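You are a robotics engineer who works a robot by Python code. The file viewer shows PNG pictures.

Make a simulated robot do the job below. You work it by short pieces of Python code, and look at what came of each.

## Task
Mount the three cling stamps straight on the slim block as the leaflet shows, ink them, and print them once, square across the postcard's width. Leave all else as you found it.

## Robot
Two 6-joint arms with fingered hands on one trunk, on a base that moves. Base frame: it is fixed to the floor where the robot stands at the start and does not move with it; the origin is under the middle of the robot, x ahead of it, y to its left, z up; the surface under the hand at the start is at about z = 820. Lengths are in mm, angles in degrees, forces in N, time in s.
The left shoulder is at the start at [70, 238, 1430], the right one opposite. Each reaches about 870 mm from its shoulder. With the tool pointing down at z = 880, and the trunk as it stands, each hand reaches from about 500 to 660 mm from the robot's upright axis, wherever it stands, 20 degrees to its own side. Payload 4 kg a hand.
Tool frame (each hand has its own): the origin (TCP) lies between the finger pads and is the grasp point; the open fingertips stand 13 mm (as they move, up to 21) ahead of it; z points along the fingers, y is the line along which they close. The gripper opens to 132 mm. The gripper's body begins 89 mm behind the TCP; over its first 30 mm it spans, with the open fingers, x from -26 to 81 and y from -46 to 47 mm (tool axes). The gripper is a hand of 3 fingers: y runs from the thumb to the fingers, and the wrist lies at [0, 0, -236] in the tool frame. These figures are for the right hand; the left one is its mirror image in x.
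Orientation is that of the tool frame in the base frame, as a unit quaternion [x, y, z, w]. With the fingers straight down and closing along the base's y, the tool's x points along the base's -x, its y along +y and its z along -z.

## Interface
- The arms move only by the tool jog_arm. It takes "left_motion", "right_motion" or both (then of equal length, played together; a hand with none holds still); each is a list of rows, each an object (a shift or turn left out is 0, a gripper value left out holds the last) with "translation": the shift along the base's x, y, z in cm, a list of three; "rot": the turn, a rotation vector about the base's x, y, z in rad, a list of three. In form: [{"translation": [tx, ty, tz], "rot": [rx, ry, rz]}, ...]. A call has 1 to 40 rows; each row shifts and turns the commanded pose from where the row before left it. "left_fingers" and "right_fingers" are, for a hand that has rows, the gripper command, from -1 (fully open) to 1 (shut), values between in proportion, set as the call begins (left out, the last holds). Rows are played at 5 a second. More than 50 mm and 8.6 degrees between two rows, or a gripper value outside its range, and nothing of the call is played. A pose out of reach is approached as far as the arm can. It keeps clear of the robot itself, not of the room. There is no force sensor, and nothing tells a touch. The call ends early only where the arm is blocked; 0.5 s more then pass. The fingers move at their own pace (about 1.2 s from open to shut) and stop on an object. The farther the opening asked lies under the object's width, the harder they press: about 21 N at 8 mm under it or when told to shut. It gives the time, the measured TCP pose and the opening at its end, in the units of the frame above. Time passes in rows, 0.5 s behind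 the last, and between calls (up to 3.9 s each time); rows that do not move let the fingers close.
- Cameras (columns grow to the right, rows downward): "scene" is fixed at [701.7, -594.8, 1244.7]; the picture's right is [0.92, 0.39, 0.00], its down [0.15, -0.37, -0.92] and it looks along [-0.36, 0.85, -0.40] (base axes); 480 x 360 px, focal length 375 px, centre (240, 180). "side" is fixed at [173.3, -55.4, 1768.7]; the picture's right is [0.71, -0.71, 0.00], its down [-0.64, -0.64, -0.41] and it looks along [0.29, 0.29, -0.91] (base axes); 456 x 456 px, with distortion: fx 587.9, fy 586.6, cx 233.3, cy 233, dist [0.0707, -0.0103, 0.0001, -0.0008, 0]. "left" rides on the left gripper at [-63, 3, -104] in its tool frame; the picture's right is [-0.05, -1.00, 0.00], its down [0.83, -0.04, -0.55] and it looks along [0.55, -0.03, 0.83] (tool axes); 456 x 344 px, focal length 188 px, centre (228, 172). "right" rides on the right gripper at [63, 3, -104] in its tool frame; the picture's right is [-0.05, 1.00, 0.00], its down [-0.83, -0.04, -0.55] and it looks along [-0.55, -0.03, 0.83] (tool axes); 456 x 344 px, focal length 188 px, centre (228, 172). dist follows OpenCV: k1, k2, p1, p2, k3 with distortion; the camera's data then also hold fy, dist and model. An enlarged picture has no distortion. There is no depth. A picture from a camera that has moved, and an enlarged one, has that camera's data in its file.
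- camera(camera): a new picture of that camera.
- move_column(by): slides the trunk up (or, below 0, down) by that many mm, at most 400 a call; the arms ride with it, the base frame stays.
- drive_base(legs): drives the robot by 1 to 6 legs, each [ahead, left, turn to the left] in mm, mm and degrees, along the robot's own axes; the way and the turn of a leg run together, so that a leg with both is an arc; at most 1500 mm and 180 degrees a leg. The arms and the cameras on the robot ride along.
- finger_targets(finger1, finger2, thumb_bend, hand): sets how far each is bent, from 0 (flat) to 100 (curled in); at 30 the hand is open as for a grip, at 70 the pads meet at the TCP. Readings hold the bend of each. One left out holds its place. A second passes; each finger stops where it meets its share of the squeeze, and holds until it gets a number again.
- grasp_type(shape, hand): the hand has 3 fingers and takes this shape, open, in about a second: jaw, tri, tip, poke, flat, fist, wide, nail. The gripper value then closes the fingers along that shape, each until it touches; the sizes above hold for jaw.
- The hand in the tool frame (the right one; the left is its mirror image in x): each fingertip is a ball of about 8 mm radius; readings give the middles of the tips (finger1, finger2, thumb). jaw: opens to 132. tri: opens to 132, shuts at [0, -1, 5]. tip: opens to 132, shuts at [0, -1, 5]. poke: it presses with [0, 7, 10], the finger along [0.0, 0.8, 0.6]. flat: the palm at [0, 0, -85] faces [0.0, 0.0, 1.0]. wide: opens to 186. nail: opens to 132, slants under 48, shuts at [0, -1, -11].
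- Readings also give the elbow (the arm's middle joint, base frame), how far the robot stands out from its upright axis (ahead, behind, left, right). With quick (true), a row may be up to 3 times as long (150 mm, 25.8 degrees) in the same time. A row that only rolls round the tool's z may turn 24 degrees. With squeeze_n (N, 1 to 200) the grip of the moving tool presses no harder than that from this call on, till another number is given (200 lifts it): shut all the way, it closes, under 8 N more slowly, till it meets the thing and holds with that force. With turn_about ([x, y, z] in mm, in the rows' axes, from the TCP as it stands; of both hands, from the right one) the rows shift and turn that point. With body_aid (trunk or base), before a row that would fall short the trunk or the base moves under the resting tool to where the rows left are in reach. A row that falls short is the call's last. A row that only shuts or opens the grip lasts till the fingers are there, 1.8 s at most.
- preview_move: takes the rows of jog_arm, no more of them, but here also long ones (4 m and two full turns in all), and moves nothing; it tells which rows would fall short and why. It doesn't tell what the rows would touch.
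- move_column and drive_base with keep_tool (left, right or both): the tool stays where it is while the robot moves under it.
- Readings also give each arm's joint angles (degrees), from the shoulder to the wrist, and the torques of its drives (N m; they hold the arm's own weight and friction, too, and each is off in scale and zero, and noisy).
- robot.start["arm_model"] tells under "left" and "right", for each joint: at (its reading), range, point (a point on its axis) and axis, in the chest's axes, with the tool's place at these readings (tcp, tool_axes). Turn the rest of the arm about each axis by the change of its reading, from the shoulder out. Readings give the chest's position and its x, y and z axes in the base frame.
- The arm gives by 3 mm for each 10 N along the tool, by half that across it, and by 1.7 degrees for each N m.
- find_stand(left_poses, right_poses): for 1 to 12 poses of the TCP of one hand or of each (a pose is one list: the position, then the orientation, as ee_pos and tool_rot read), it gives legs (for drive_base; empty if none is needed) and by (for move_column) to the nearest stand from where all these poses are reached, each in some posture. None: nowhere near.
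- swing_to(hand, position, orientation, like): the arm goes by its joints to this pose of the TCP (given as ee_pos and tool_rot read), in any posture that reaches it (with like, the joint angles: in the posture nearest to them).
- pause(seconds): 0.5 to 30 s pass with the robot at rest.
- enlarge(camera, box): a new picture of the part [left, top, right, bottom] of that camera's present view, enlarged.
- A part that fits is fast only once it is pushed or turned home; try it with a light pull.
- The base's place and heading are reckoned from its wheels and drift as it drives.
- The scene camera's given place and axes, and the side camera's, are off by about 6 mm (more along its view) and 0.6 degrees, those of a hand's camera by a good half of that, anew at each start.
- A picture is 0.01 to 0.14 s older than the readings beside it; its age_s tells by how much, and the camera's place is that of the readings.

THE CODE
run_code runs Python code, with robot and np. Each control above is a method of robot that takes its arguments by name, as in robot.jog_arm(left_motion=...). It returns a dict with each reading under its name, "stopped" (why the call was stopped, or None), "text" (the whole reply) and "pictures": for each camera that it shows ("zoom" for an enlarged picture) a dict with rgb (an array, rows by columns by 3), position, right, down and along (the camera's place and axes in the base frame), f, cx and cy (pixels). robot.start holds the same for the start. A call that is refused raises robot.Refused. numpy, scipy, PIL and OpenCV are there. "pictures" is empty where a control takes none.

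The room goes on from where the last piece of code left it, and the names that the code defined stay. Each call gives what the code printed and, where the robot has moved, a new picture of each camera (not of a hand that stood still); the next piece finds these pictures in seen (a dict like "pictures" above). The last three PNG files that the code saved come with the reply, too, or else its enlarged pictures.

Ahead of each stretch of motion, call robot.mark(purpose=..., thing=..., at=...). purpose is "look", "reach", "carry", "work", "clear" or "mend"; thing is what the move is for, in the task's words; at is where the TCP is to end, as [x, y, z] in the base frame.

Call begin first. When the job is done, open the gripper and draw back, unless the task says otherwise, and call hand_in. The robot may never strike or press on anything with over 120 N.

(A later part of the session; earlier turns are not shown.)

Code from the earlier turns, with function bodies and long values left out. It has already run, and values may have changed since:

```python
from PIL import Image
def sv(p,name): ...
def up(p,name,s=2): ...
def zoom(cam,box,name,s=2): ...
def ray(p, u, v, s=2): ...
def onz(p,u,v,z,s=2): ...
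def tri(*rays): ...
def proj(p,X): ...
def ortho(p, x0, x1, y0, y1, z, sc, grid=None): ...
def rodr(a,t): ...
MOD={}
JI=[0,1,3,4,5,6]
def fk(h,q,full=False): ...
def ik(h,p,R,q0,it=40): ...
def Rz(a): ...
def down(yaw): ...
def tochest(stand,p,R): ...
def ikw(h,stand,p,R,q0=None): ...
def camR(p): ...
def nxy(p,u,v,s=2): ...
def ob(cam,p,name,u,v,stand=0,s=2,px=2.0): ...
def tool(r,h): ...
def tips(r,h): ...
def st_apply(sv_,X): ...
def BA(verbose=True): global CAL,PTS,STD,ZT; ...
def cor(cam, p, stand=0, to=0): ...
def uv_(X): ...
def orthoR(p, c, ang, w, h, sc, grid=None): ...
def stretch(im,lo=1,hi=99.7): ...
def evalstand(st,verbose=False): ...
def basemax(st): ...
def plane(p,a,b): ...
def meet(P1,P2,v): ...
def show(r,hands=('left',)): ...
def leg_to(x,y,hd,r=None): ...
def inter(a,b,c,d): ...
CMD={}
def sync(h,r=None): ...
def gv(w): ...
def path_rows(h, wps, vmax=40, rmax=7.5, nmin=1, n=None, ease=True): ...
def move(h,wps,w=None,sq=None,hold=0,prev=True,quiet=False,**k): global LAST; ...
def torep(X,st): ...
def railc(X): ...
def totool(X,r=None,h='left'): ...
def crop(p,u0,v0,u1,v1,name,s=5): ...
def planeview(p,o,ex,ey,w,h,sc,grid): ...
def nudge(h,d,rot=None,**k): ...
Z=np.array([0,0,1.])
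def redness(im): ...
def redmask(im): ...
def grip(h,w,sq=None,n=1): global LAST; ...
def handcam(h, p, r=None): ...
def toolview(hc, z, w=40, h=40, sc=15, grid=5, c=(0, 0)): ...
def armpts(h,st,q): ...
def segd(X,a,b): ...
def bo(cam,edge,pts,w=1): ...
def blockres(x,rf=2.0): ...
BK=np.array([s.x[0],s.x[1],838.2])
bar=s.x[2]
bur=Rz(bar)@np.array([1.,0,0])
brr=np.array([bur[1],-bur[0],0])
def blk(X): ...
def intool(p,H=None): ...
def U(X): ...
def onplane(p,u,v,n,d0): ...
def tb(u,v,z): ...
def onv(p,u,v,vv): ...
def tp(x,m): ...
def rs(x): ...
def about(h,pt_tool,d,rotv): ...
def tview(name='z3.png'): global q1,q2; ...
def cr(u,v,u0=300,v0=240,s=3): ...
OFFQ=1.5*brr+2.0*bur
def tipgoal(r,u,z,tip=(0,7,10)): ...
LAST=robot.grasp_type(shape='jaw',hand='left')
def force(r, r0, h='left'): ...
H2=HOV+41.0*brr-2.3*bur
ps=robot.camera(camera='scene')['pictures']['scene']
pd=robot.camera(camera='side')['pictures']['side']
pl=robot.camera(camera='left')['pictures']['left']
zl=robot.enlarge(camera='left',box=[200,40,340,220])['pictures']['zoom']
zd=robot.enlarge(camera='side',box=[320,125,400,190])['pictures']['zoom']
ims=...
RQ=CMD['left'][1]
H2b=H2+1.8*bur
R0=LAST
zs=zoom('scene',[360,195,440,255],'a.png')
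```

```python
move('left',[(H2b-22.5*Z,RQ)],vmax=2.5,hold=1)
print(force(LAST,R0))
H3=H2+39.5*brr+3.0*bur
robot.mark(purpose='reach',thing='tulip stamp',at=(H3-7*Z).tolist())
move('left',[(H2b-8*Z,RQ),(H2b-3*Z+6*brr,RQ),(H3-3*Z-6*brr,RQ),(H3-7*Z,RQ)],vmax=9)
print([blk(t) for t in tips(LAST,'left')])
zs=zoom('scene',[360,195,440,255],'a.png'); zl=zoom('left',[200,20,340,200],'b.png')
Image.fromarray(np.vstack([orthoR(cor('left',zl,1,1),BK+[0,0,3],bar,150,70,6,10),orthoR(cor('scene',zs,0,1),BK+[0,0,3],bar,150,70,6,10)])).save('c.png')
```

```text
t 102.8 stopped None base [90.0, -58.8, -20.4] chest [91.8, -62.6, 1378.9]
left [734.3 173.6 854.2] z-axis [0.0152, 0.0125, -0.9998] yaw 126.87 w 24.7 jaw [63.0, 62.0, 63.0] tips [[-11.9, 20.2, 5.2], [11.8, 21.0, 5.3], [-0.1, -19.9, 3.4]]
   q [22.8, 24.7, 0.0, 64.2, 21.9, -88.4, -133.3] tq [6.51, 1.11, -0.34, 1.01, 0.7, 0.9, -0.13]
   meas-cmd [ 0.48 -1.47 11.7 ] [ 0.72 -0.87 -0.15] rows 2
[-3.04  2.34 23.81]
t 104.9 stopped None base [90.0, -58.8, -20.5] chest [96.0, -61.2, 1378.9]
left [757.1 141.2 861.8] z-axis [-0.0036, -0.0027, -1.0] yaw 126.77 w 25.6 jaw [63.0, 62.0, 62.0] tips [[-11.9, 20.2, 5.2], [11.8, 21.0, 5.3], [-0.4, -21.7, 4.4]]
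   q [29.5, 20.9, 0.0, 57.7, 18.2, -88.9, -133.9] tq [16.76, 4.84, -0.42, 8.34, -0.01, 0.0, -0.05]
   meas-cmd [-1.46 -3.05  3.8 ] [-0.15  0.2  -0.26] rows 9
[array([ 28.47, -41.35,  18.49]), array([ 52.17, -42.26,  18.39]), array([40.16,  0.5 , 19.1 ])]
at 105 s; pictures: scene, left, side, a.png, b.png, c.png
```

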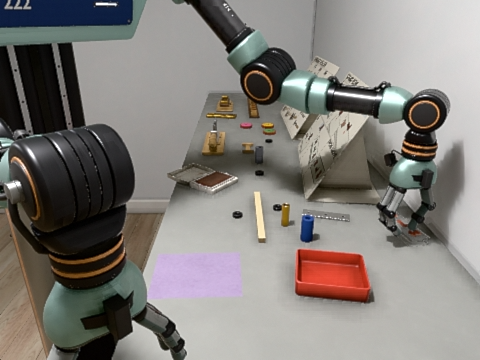

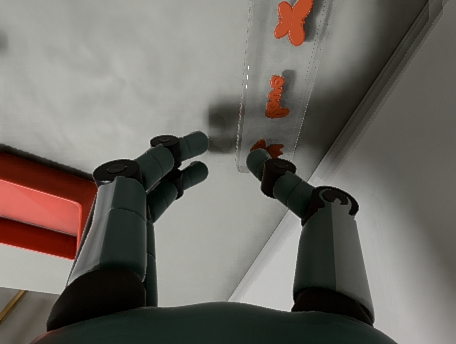

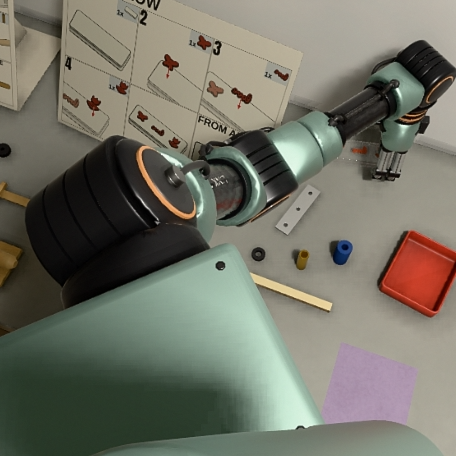

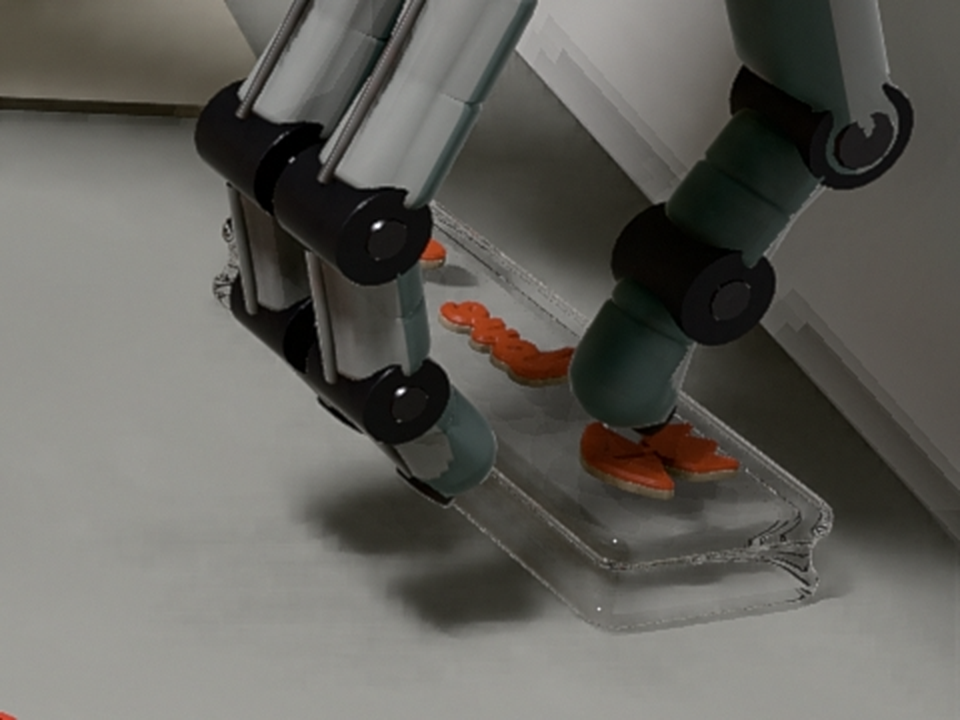

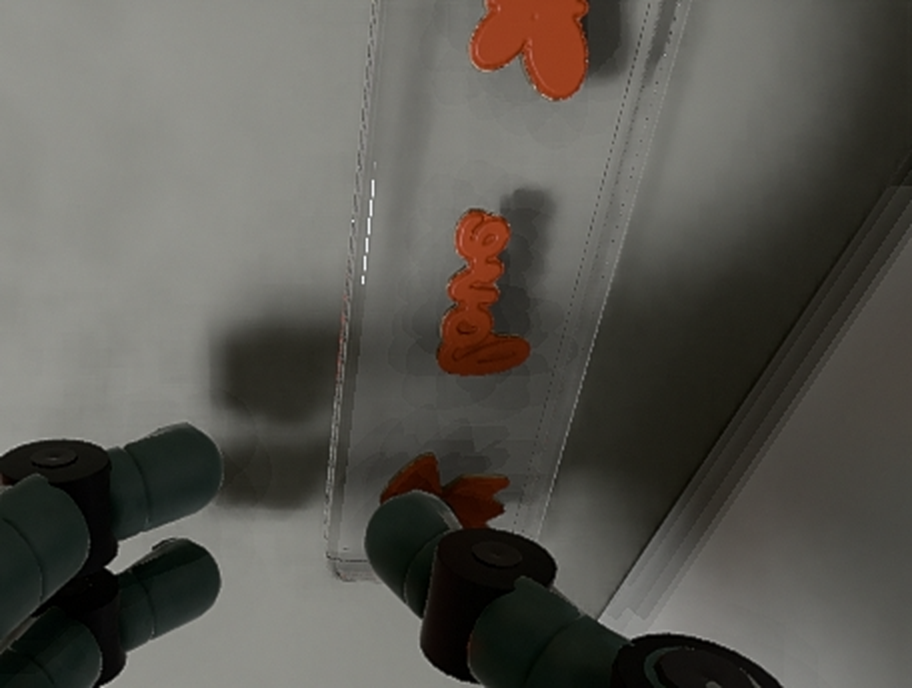

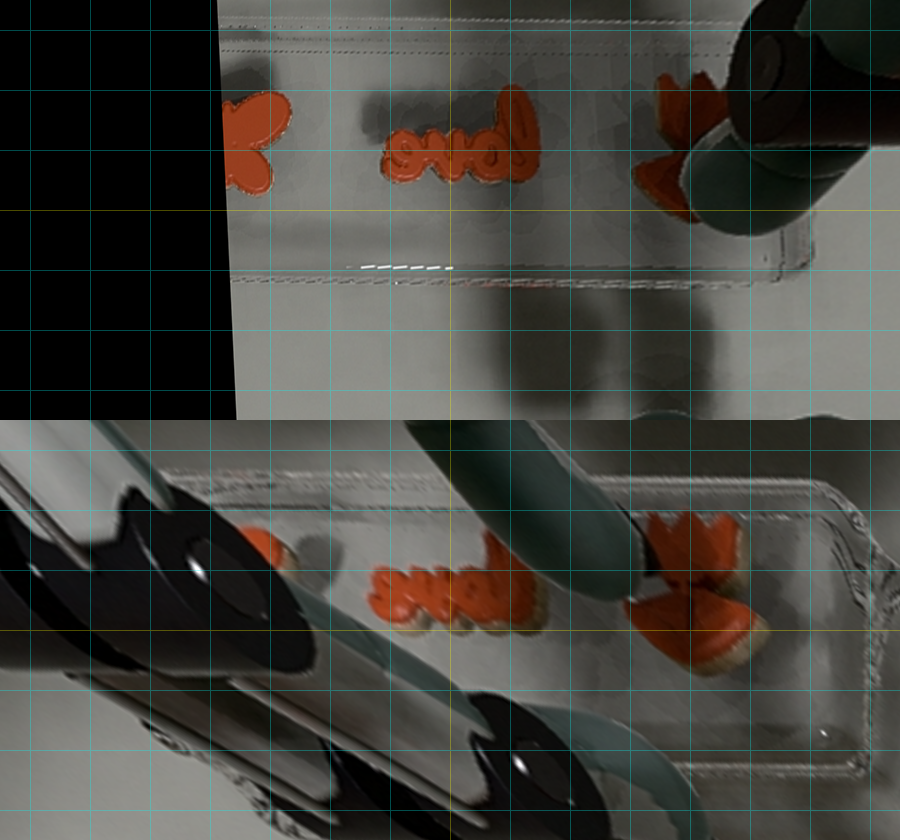

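```python
H3b=H3+7.0*bur
R0=LAST
robot.mark(purpose='work',thing='tulip stamp',at=(H3b-22*Z).tolist())
move('left',[(H3b-9*Z,RQ),(H3b-13*Z,RQ),(H3b-22*Z,RQ)],vmax=3,hold=1)
print(force(LAST,R0),[blk(t) for t in tips(LAST,'left')])
zs=zoom('scene',[360,195,440,255],'a.png')
```

```text
t 107.1 stopped None base [90.0, -58.8, -20.5] chest [92.9, -62.4, 1379.3]
left [765.5 147.9 853.3] z-axis [0.0143, 0.0063, -0.9999] yaw 126.92 w 26.4 jaw [63.0, 62.0, 62.0] tips [[-11.9, 20.2, 5.2], [11.8, 21.0, 5.3], [0.5, -20.1, 3.1]]
   q [31.2, 20.8, 0.0, 53.3, 17.2, -85.5, -135.1] tq [7.98, 1.1, -0.31, 1.7, 0.71, -0.14, -0.06]
   meas-cmd [ 1.35 -0.57 10.3 ] [ 0.36 -0.82 -0.1 ] rows 10
[ 0.56  1.78 19.62] [array([ 28.26, -30.54,   9.55]), array([ 51.96, -31.38,   9.52]), array([40.72,  9.7 , 12.31])]
at 107 s; pictures: scene, left, side, a.png
```

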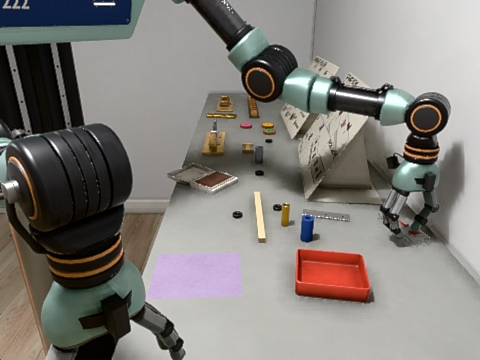

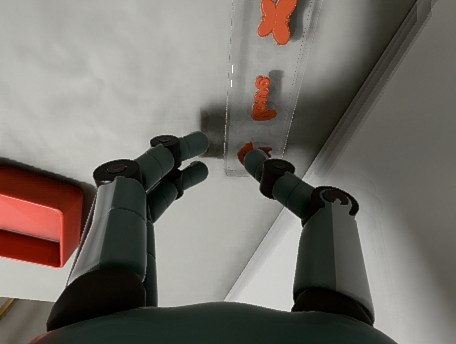

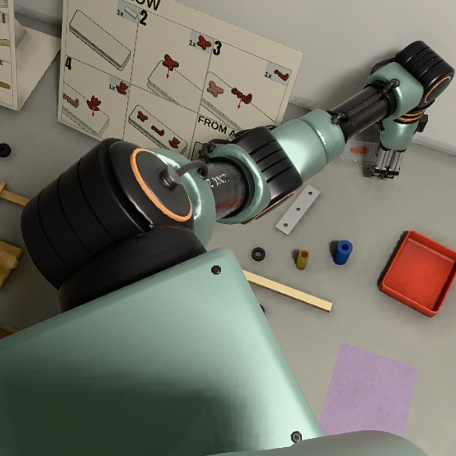

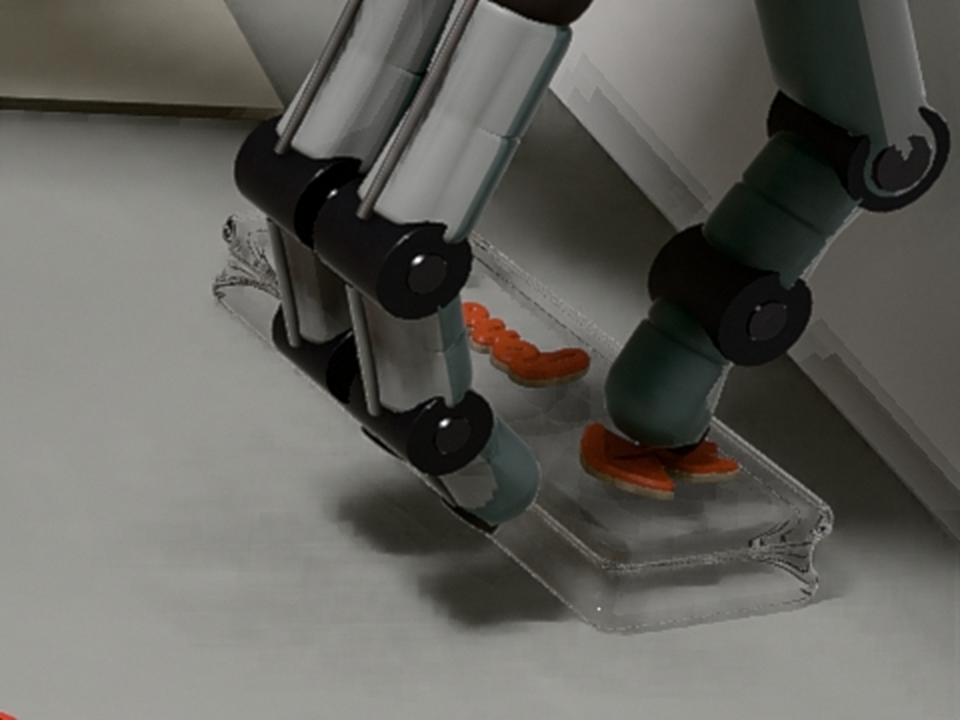

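```python
PADC=np.mean([PTS[k] for k in('pFL','pFR','pNL','pNR')],0); CARD=np.mean([PTS[k] for k in('cFL','cFR','cNL','cNR')],0)
print(PADC,uv_(PADC),CARD,uv_(CARD))
def xy(u,v): a=np.radians(22.9); return np.array([u*np.cos(a)-v*np.sin(a),u*np.sin(a)+v*np.cos(a)])
res=[]
for u in (0,40,80):
  for v in (100,150,200,250,300,350):
    for hd in (10,23,35,50,65,80):
      for zc in (1330,1379,1429):
        st=(*xy(u,v),hd,zc); ms=[];qs=[]
        for p,R in ((PADC+[0,0,14],down(74.4)),(PADC+[0,0,90],down(74.4)),(CARD+[0,0,14],down(-64.8)),(CARD+[0,0,90],down(-64.8))):
            q,e,m=ikw('right',st,p,R); ms.append(m if e<1 else -99); qs.append(q)
            if ms[-1]<0: break
        if len(ms)==4 and min(ms)>0: res.append((min(ms),u,v,hd,zc,basemax(st),qs[0],qs[2]))
res.sort(key=lambda r:-r[0])
for r in res[:25]: print(np.round(r[:6],0),np.round(r[6]),np.round(r[7]))
print(len(res))
```

```text
[273.23 252.71 838.83] [350.03 126.47 838.83] [ 419.13 -108.28  821.91] [ 343.96 -262.85  821.91]
[  11.   40.  350.   23. 1429.  275.] [ -20.   -3.    0.  110.   -3.  -90. -143.] [-13.  52.   0.  66.  59. -63. -24.]
[  10.    0.  350.   23. 1429.  235.] [ -12.   -3.    0.  104.   -3.  -92. -142.] [ -2.  47.   0.  58.  53. -67. -27.]
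[   5.    0.  300.   23. 1429.  235.] [ -13.  -13.    0.  103.  -13.  -90. -144.] [ -8.  46.   0.  71.  50. -69. -17.]
[   2.   40.  300.   23. 1429.  275.] [ -20.  -15.    0.  109.  -14.  -88. -146.] [-18.  51.   0.  77.  55. -64. -13.]
[   1.    0.  300.   23. 1379.  235.] [ -13.  -16.    0.  112.  -16.  -98. -147.] [-14.  54.   0.  81.  57. -71. -10.]
[   0.    0.  350.   10. 1429.  270.] [  -5.  -18.    0.   94.  -17.  -89. -156.] [ 21.  31.   0.  48.  30. -74. -36.]
[   0.    0.  350.   23. 1379.  235.] [ -12.   -4.    0.  113.   -4. -101. -143.] [ -9.  55.   0.  70.  60. -70. -20.]
7
at 107 s; pictures: none, as the robot has not moved
```

```python
robot.mark(purpose='clear',thing='tulip stamp',at=(H3b-2*Z).tolist())
rows=[{'translation':[0,0,d/10]} for d in (1.5,1.5,1.5,1.5,1.5,1.5,2,4,5)]
LAST=robot.jog_arm(left_motion=rows); CMD['left']=(CMD['left'][0]+20*Z,RQ); show(LAST,('left',)); print(tool(LAST,'left')[0]-CMD['left'][0])
print([blk(t) for t in tips(LAST,'left')])
zs=zoom('scene',[360,195,440,255],'a.png'); zl=zoom('left',[180,0,340,200],'b.png')
Image.fromarray(np.vstack([orthoR(cor('left',zl,1,1),BK+[0,0,1]+7*bur,bar,150,70,6,10),orthoR(cor('scene',zs,0,1),BK+7*bur,bar,150,70,6,10)])).save('c.png')
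print(MOD['left']['ax'])
```

```text
t 109.3 stopped None base [90.1, -58.8, -20.5] chest [96.3, -61.9, 1378.9]
left [762.6 147.3 864.9] z-axis [-0.0009, -0.0018, -1.0] yaw 126.87 w 25.8 jaw [63.0, 62.0, 62.0] tips [[-11.9, 20.2, 5.2], [11.8, 21.0, 5.3], [-0.9, -23.4, 4.3]]
   q [30.6, 21.4, 0.0, 56.5, 18.3, -88.9, -134.5] tq [17.44, 5.19, -0.31, 7.48, 0.02, -0.08, -0.06]
[-1.55 -1.17  1.9 ]
[array([ 26.96, -33.3 ,  21.53]), array([ 50.65, -34.16,  21.45]), array([38.07, 10.28, 22.36])]
[array([ 0., -1., -0.]), array([ 1.  ,  0.  , -0.03]), array([0., 0., 0.]), array([-0.  , -0.99, -0.12]), array([-0.93,  0.05, -0.36]), array([-0.05, -1.  , -0.  ]), array([-0., -0.,  1.])]
at 109 s; pictures: scene, left, side, a.png, b.png, c.png
```

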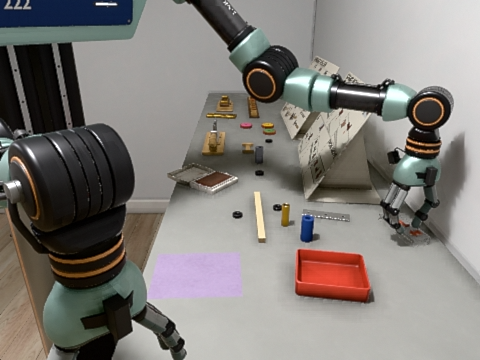

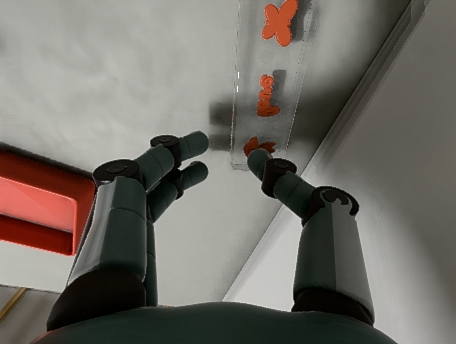

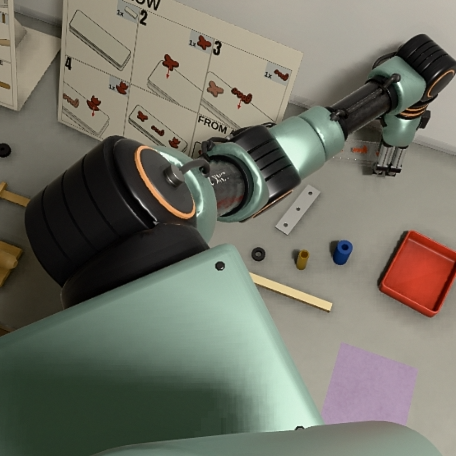

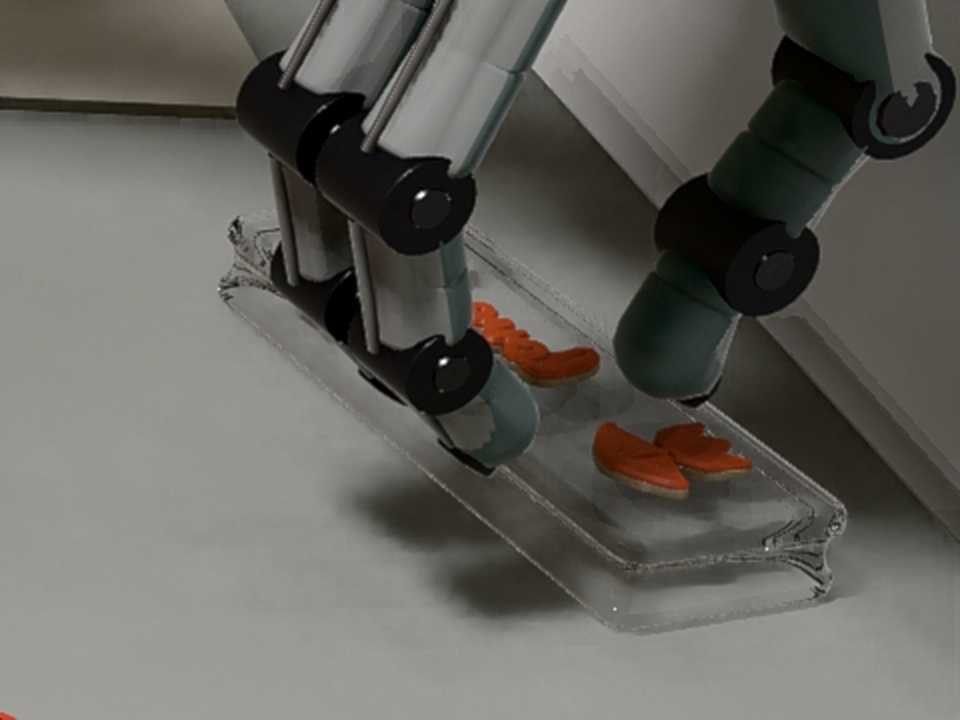

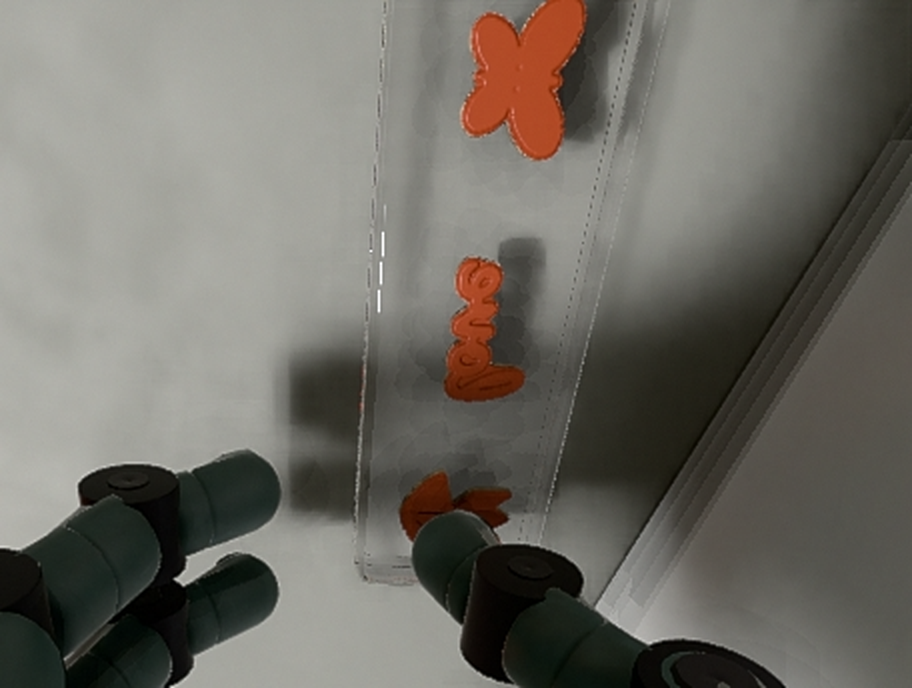

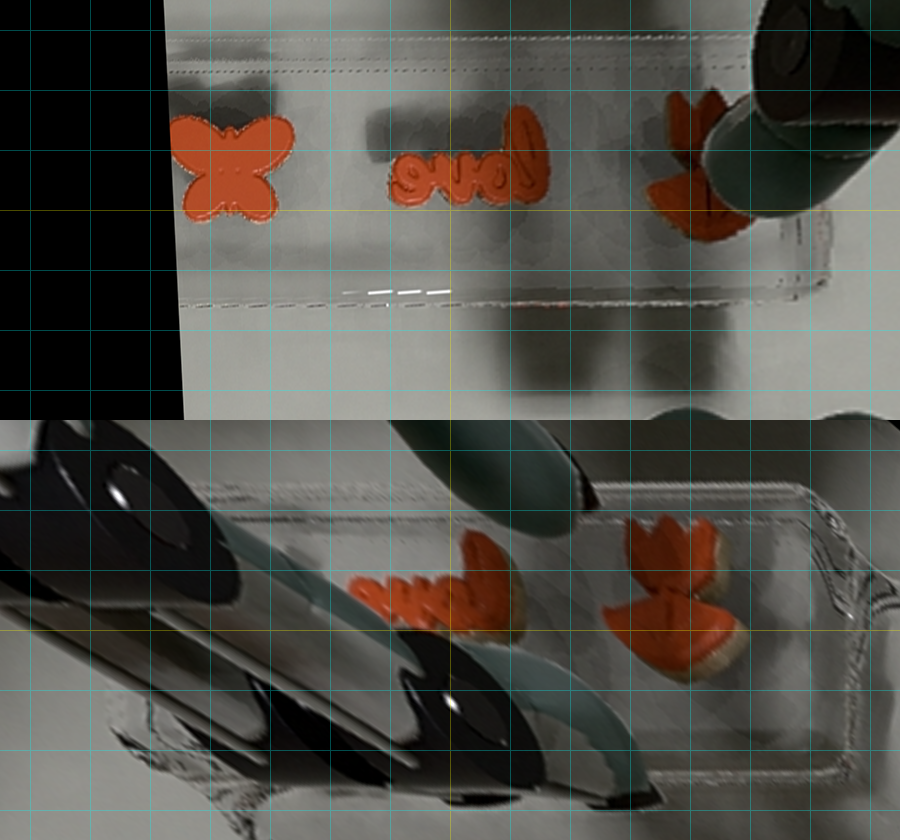

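```python
offL=np.array([-1.3,-1.8,1.9])
GP=BK+(-37+3.5)*brr+12.5*bur; GP[2]=837.8
robot.mark(purpose='reach',thing='slim block',at=GP.tolist())
move('left',[(GP+[0,0,24]-offL,RQ)],w=62,vmax=16)
print([blk(t) for t in tips(LAST,'left')])
zs=zoom('scene',[350,190,440,257],'a.png'); zl=zoom('left',[150,60,320,230],'b.png')
Image.fromarray(np.vstack([orthoR(cor('left',zl,1,1),BK+[0,0,1]+12.5*bur+3.5*brr,bar,150,90,6,10),orthoR(cor('scene',zs,0,1),BK+10*bur,bar,150,70,6,10)])).save('c.png')
```

```text
t 111.1 stopped None base [90.0, -58.8, -20.5] chest [96.3, -61.5, 1378.9]
left [740.7 221.3 860.8] z-axis [-0.0018, -0.0036, -1.0] yaw 126.87 w 61.1 jaw [51.0, 51.0, 52.0] tips [[-12.2, 39.1, 4.9], [12.2, 39.2, 5.2], [-0.2, -40.1, 4.6]]
   q [22.9, 30.4, 0.0, 61.9, 27.9, -88.2, -136.8] tq [14.68, 7.29, -0.3, 7.61, 0.03, 0.11, -0.05]
   meas-cmd [-0.06 -1.03  0.9 ] [-0.21  0.1  -0.15] rows 7
[array([-45.66, -25.13,  17.82]), array([-21.26, -25.3 ,  17.56]), array([-33.45,  54.04,  17.86])]
at 111 s; pictures: scene, left, side, a.png, b.png, c.png
```

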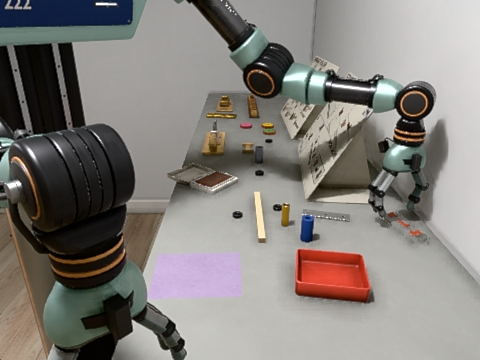

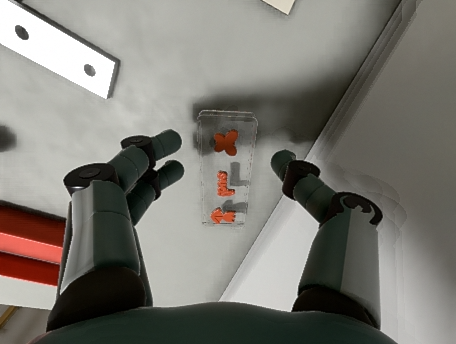

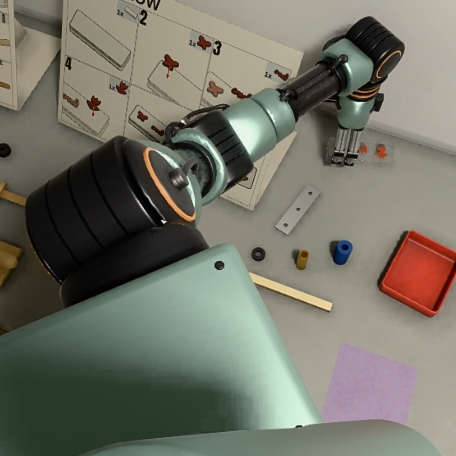

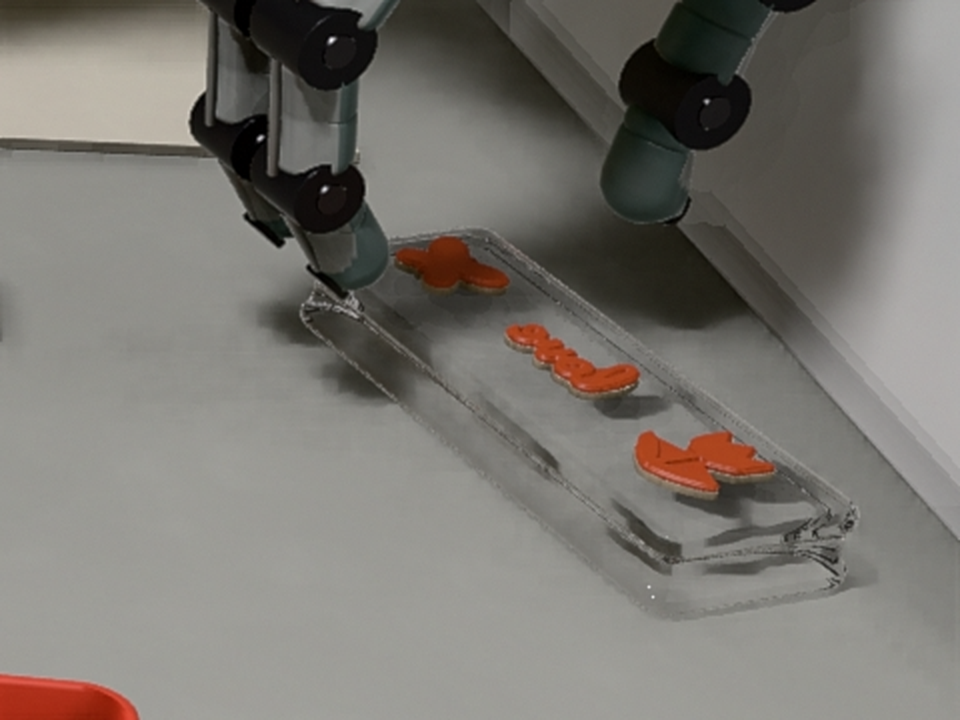

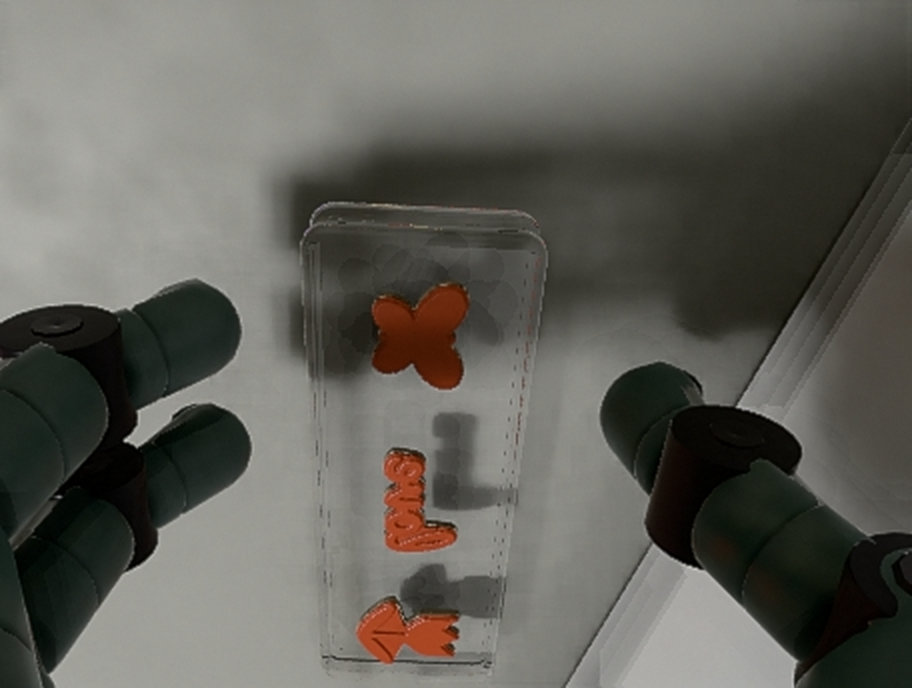

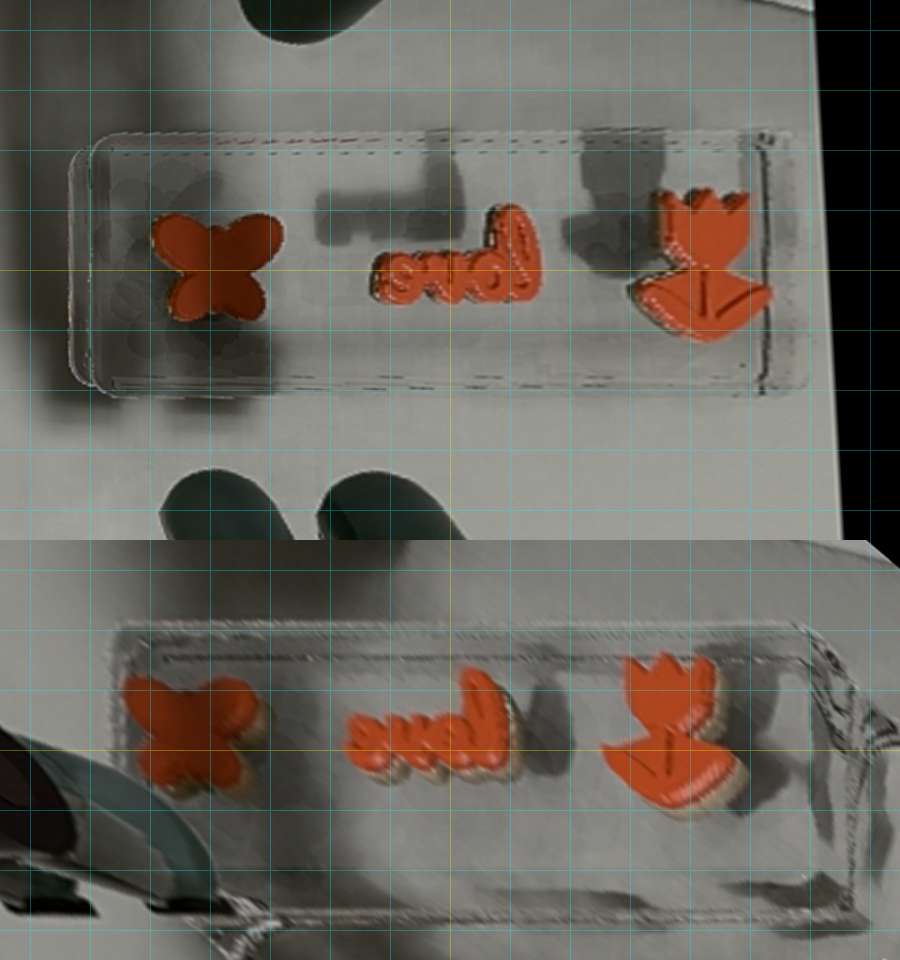

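```python
p=CMD['left'][0]-0.7*bur; p[2]=836.2
move('left',[(p,RQ)],vmax=6)
print([blk(t) for t in tips(LAST,'left')])
zs=zoom('scene',[350,190,440,257],'a.png')
```

```text
t 112.8 stopped None base [90.0, -58.8, -20.5] chest [96.3, -61.5, 1378.9]
left [738.1 221.6 836.9] z-axis [-0.0009, -0.0018, -1.0] yaw 126.87 w 61.1 jaw [51.0, 51.0, 52.0] tips [[-12.2, 39.1, 4.9], [12.2, 39.2, 5.2], [-0.2, -40.1, 4.6]]
   q [23.4, 29.0, 0.0, 57.5, 26.7, -84.4, -138.1] tq [14.61, 6.58, -0.33, 7.85, -0.05, 0.12, 0.01]
   meas-cmd [-2.1  -0.31  0.7 ] [-0.1   0.05 -0.15] rows 6
[array([-47.47, -27.02,  -6.14]), array([-23.07, -27.18,  -6.42]), array([-35.25,  52.15,  -5.97])]
at 113 s; pictures: scene, left, side, a.png
```

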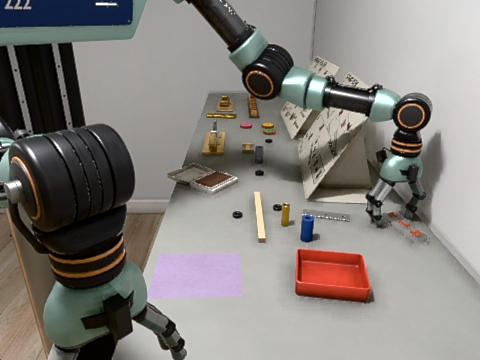

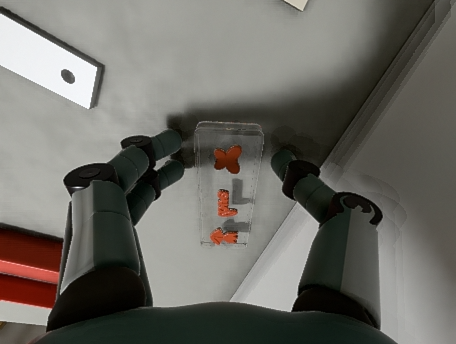

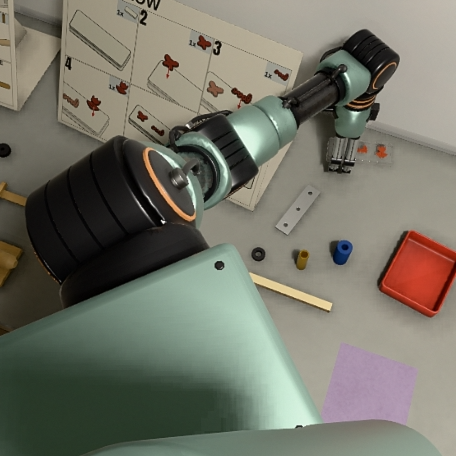

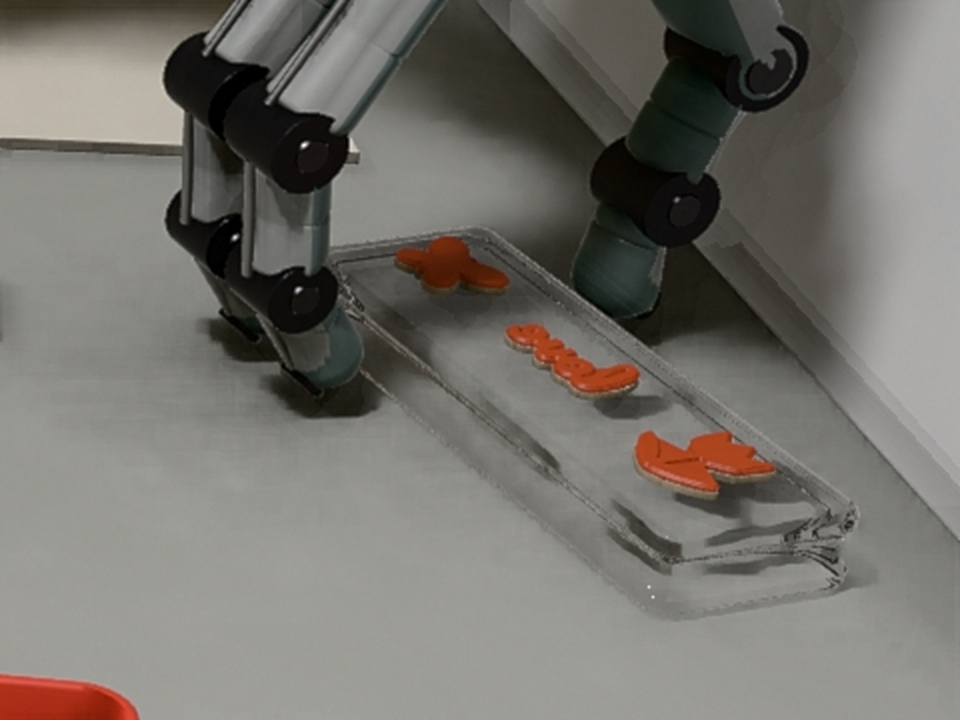

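```python
robot.mark(purpose='reach',thing='slim block',at=tool(LAST,'left')[0].tolist())
grip('left',0,sq=20,n=1)
print([blk(t) for t in tips(LAST,'left')])
zs=zoom('scene',[350,190,440,257],'a.png'); zl=zoom('left',[140,90,320,260],'b.png')
Image.fromarray(np.vstack([orthoR(cor('left',zl,1,1),BK+[0,0,1]+12.5*bur+3.5*brr,bar,150,90,6,10),orthoR(cor('scene',zs,0,1),BK+10*bur,bar,150,70,6,10)])).save('c.png')
```

```text
t 114.3 stopped None base [90.0, -58.8, -20.5] chest [96.5, -61.4, 1378.9]
left [739.  221.2 837.3] z-axis [-0.0009, -0.0018, -1.0] yaw 126.87 w 40.6 jaw [58.0, 58.0, 58.0] tips [[-11.9, 28.0, 5.1], [12.1, 27.6, 5.0], [-0.1, -28.1, 4.0]]
   q [23.5, 29.0, 0.0, 57.2, 26.6, -84.2, -138.2] tq [14.9, 6.81, -0.36, 7.98, 0.06, -0.05, -0.02]
   meas-cmd [-1.2  -0.71  1.1 ]
[array([-46.28, -15.44,  -5.96]), array([-22.27, -15.1 ,  -5.84]), array([-34.33,  40.63,  -4.95])]
at 114 s; pictures: scene, left, side, a.png, b.png, c.png
```

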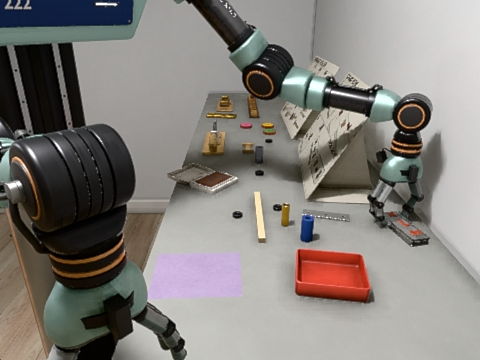

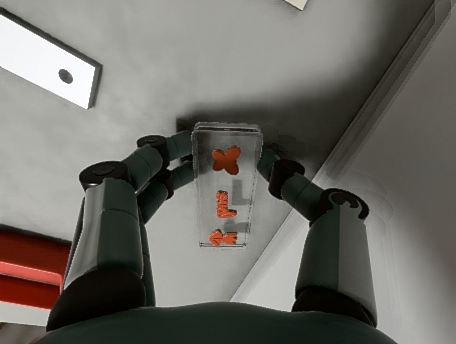

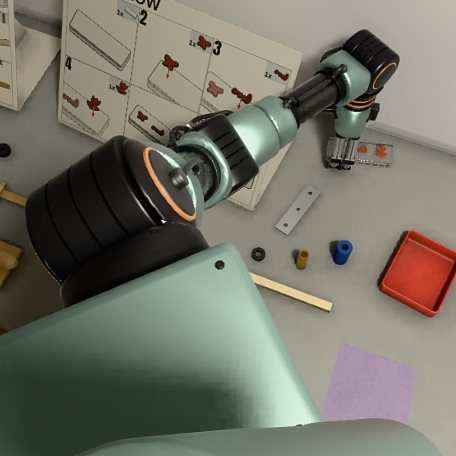

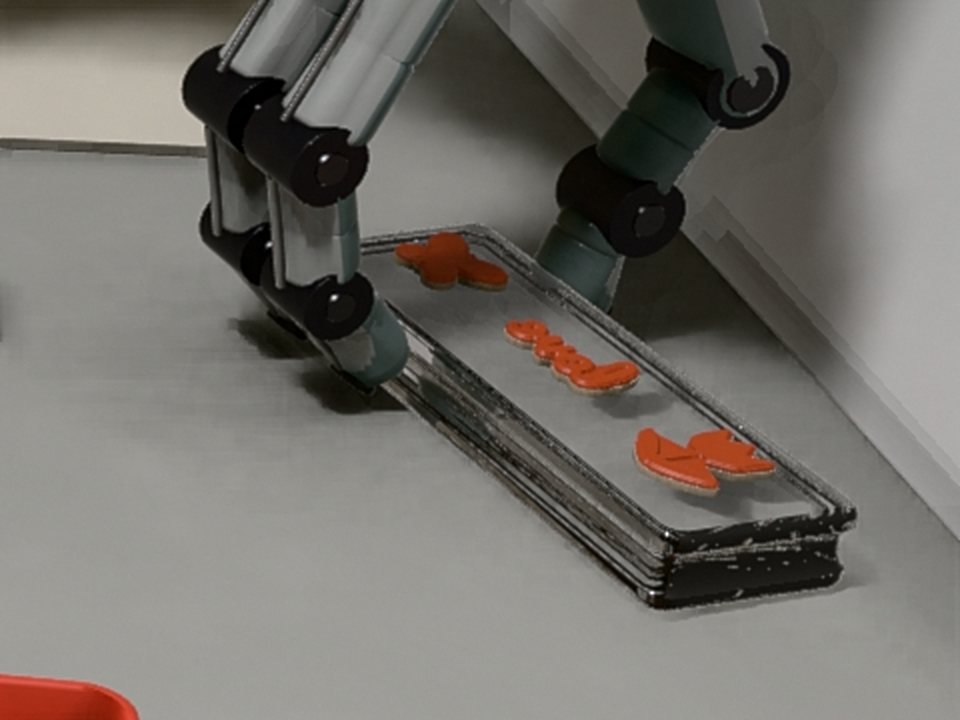

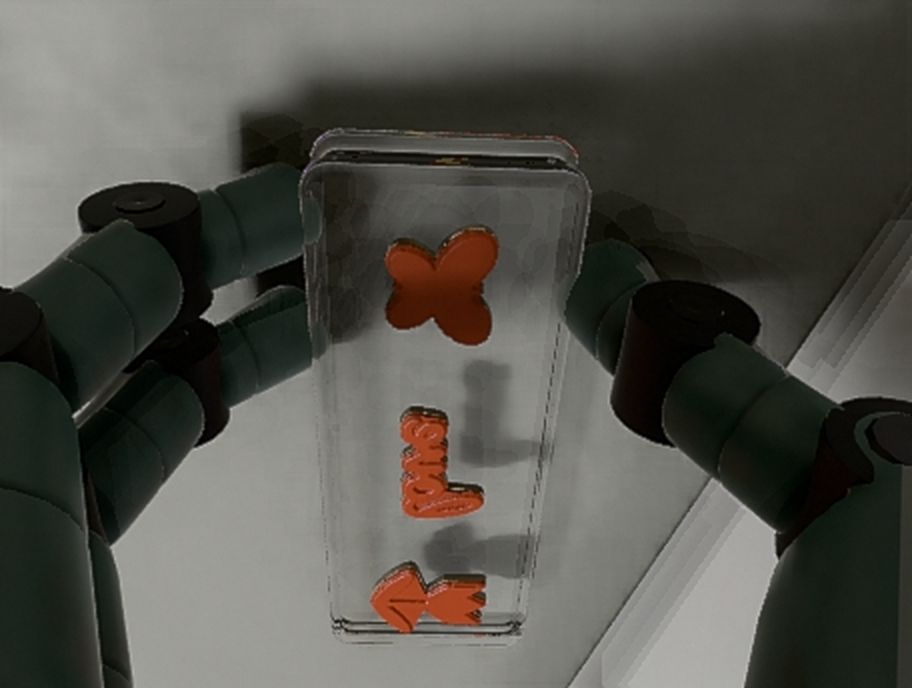

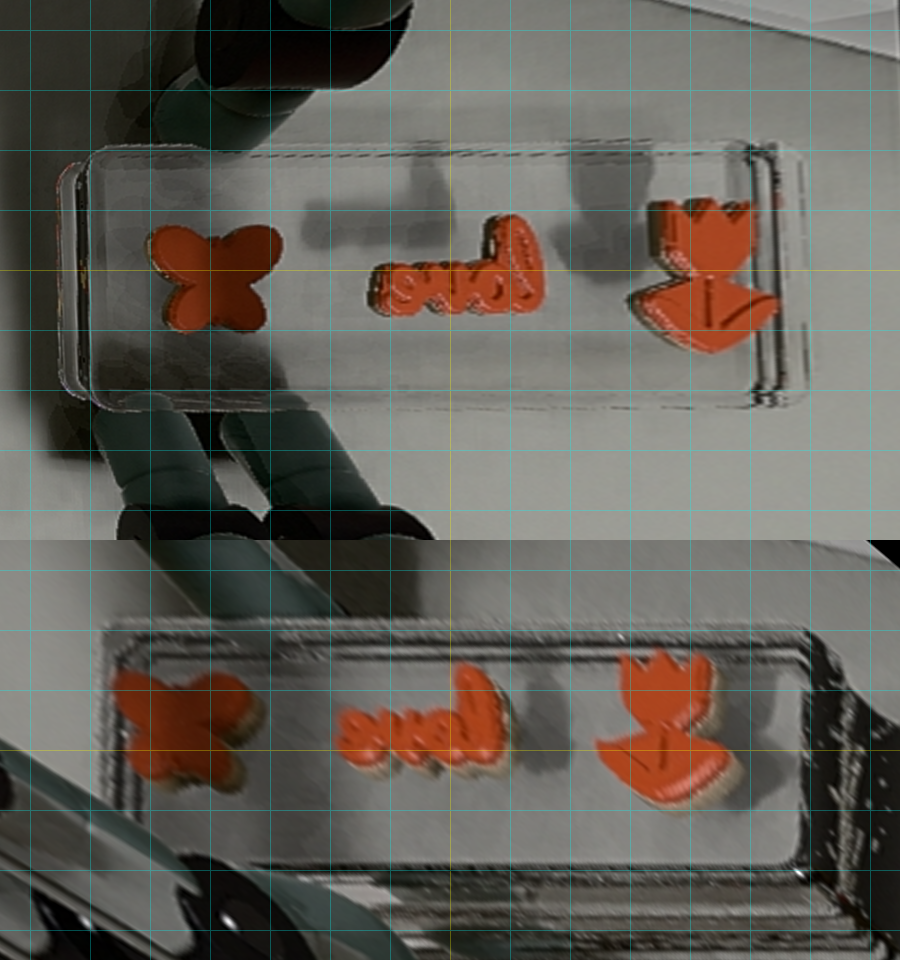

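```python
GL_GRASP=(CMD['left'][0].copy(),RQ.copy()); GL_MEAS=tool(LAST,'left')
ST1=(90.0,-58.8,-20.5,1379)
Rc=Rz(ST1[2])
def hopose(f,l,z,phi,az=0,el=0,st=ST1):
    # block centre at (f,l,z) in the chest's axes; phi: turn about the common axis (0: x_L down, y_L forward)
    R=np.array([[0,0,-1],[1,0,0],[0,-1,0]],float).T   # columns x_L,y_L,z_L
    R=Rz(az)@rodr(np.array([1.,0,0]),np.radians(el))@R@Rz(phi)
    Rb=Rz(st[2]); RL=Rb@R; c=Rb@np.array([f,l,0])+np.array([st[0],st[1],z])
    RR=RL@np.diag([1,-1,-1.])
    return (c-RL@np.array([37.6,0,5]),RL),(c-RR@np.array([0,0,4.7]),RR),c
qL=np.array(LAST['left_joint angles']); qR=np.array(LAST['right_joint angles'])
for f,z in ((380,1050),(420,1050),(380,1100),(340,1020),(420,1000)):
  for phi in (0,45,90,135,180,-135,-90,-45):
    L,R_,c=hopose(f,0,z,phi)
    best=[]
    for h,P,q0 in (('left',L,qL),('right',R_,qR)):
        sols=[]
        for s5,s7 in ((0,0),(90,0),(-90,0),(90,120),(-90,120),(90,-120),(-90,-120)):
            qq=np.array(MOD[h]['at']).copy(); qq[4]=s5; qq[6]=s7; qq[5]=-80
            q,e,m=ikw(h,ST1,P[0],P[1],qq)
            q[6]=(q[6]+180)%360-180
            m=min(min(q[i]-MOD[h]['rng'][i][0],MOD[h]['rng'][i][1]-q[i]) for i in JI)
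            if e<1 and q[5]<0: sols.append((m,q))
        best.append(max(sols,key=lambda s:s[0]) if sols else (-99,np.zeros(7)))
    print(f,z,phi,round(best[0][0]),np.round(best[0][1]),round(best[1][0]),np.round(best[1][1]))
```

```text
380 1050 0 24 [ -7.   1.   0. 108.  91. -90.  11.] -4 [  -7.    1.    0.  101.   91.  -90. -176.]
380 1050 45 24 [-12.   1.   0. 110.  91. -90. -37.] 24 [ -7.   1.   0. 101.  91. -90. 139.]
380 1050 90 24 [-14.   1.   0. 107.  91. -90. -87.] 24 [ -7.   1.   0. 101.  91. -90.  94.]
380 1050 135 24 [ -11.    1.    0.  100.   91.  -90. -136.] 24 [ -7.   1.   0. 101.  91. -90.  49.]
380 1050 180 -5 [ -7.   1.   0.  94.  91. -90. 177.] 24 [ -7.   1.   0. 101.  91. -90.   4.]
380 1050 -135 24 [ -2.   1.   0.  91.  91. -90. 134.] 24 [ -7.   1.   0. 101.  91. -90. -41.]
380 1050 -90 24 [ -0.   1.   0.  94.  91. -90.  94.] 24 [ -7.   1.   0. 101.  91. -90. -86.]
380 1050 -45 24 [ -2.   1.   0. 101.  91. -90.  54.] 24 [  -7.    1.    0.  101.   91.  -90. -131.]
420 1050 0 24 [  0.   1.   0. 100.  91. -90.  11.] -4 [   0.    1.    0.   94.   91.  -90. -176.]
420 1050 45 24 [ -5.   1.   0. 103.  91. -90. -36.] 24 [  0.   1.   0.  94.  90. -90. 139.]
420 1050 90 24 [ -7.   1.   0. 101.  91. -90. -86.] 24 [  0.   1.   0.  94.  91. -90.  94.]
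420 1050 135 24 [  -4.    1.    0.   93.   91.  -90. -136.] 24 [  0.   1.   0.  94.  91. -90.  49.]
420 1050 180 -5 [  1.   1.   0.  86.  91. -90. 177.] 24 [  0.   1.   0.  94.  91. -90.   4.]
420 1050 -135 24 [  5.   1.   0.  83.  91. -90. 133.] 24 [  0.   1.   0.  94.  90. -90. -41.]
420 1050 -90 24 [  7.   1.   0.  86.  91. -90.  93.] 24 [  0.   1.   0.  94.  91. -90. -86.]
420 1050 -45 24 [  5.   1.   0.  93.  91. -90.  53.] 24 [   0.    1.    0.   94.   91.  -90. -131.]
380 1100 0 24 [ -5.   1.   0. 115.  91. -90.  20.] 5 [  -7.    1.    0.  110.   91.  -90. -167.]
380 1100 45 24 [-11.   1.   0. 118.  91. -89. -27.] 24 [ -7.   1.   0. 110.  91. -90. 148.]
380 1100 90 24 [-13.   1.   0. 116.  91. -90. -78.] 24 [ -7.   1.   0. 110.  91. -90. 103.]
380 1100 135 24 [ -12.    1.    0.  110.   91.  -90. -127.] 24 [ -7.   1.   0. 110.  91. -90.  58.]
380 1100 180 -2 [  -7.    1.    0.  103.   91.  -90. -174.] 24 [ -7.   1.   0. 110.  91. -90.  13.]
380 1100 -135 24 [ -2.   1.   0. 100.  91. -90. 143.] 24 [ -7.   1.   0. 110.  91. -90. -32.]
380 1100 -90 24 [  0.   1.   0. 103.  91. -90. 103.] 24 [ -7.   1.   0. 110.  91. -90. -77.]
380 1100 -45 24 [ -1.   1.   0. 109.  91. -90.  63.] 24 [  -7.    1.    0.  110.   91.  -90. -122.]
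340 1020 0 24 [-14.   1.   0. 109.  91. -90.   5.] -6 [-14.   1.   0. 102.  91. -90. 178.]
340 1020 45 24 [-19.   1.   0. 111.  91. -90. -43.] 24 [-14.   1.   0. 102.  91. -90. 133.]
340 1020 90 24 [-20.   1.   0. 107.  91. -90. -93.] 24 [-14.   1.   0. 102.  91. -90.  88.]
340 1020 135 24 [ -18.    1.    0.  100.   91.  -90. -143.] 24 [-14.   1.   0. 102.  91. -90.  43.]
340 1020 180 1 [-13.   1.   0.  94.  91. -90. 171.] 24 [-14.   1.   0. 102.  91. -90.  -2.]
340 1020 -135 24 [ -8.   1.   0.  92.  91. -90. 129.] 24 [-14.   1.   0. 102.  91. -90. -47.]
340 1020 -90 24 [ -7.   1.   0.  96.  91. -90.  89.] 24 [-14.   1.   0. 102.  91. -90. -92.]
340 1020 -45 24 [ -9.   1.   0. 103.  91. -90.  48.] 24 [ -14.    1.    0.  102.   91.  -90. -137.]
420 1000 0 24 [  0.   1.   0.  91.  91. -90.   1.] -3 [  1.   0.   0.  83.  90. -90. 175.]
420 1000 45 24 [ -4.   1.   0.  94.  91. -90. -45.] 23 [  1.   0.   0.  83.  90. -90. 130.]
420 1000 90 24 [ -6.   1.   0.  91.  91. -90. -95.] 23 [  1.   0.   0.  83.  90. -90.  85.]
420 1000 135 24 [  -3.    1.    0.   82.   91.  -90. -145.] 23 [  1.   0.   0.  83.  90. -90.  40.]
420 1000 180 5 [  3.   1.   0.  74.  91. -90. 167.] 23 [  1.   0.   0.  83.  90. -90.  -5.]
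420 1000 -135 24 [  7.   1.   0.  71.  90. -90. 123.] 23 [  1.   0.   0.  83.  90. -90. -50.]
420 1000 -90 24 [  8.   1.   0.  75.  91. -90.  83.] 23 [  1.   0.   0.  83.  90. -90. -95.]
420 1000 -45 24 [  5.   1.   0.  83.  91. -90.  44.] 23 [   1.    0.    0.   83.   90.  -90. -140.]
at 114 s; pictures: none, as the robot has not moved
```

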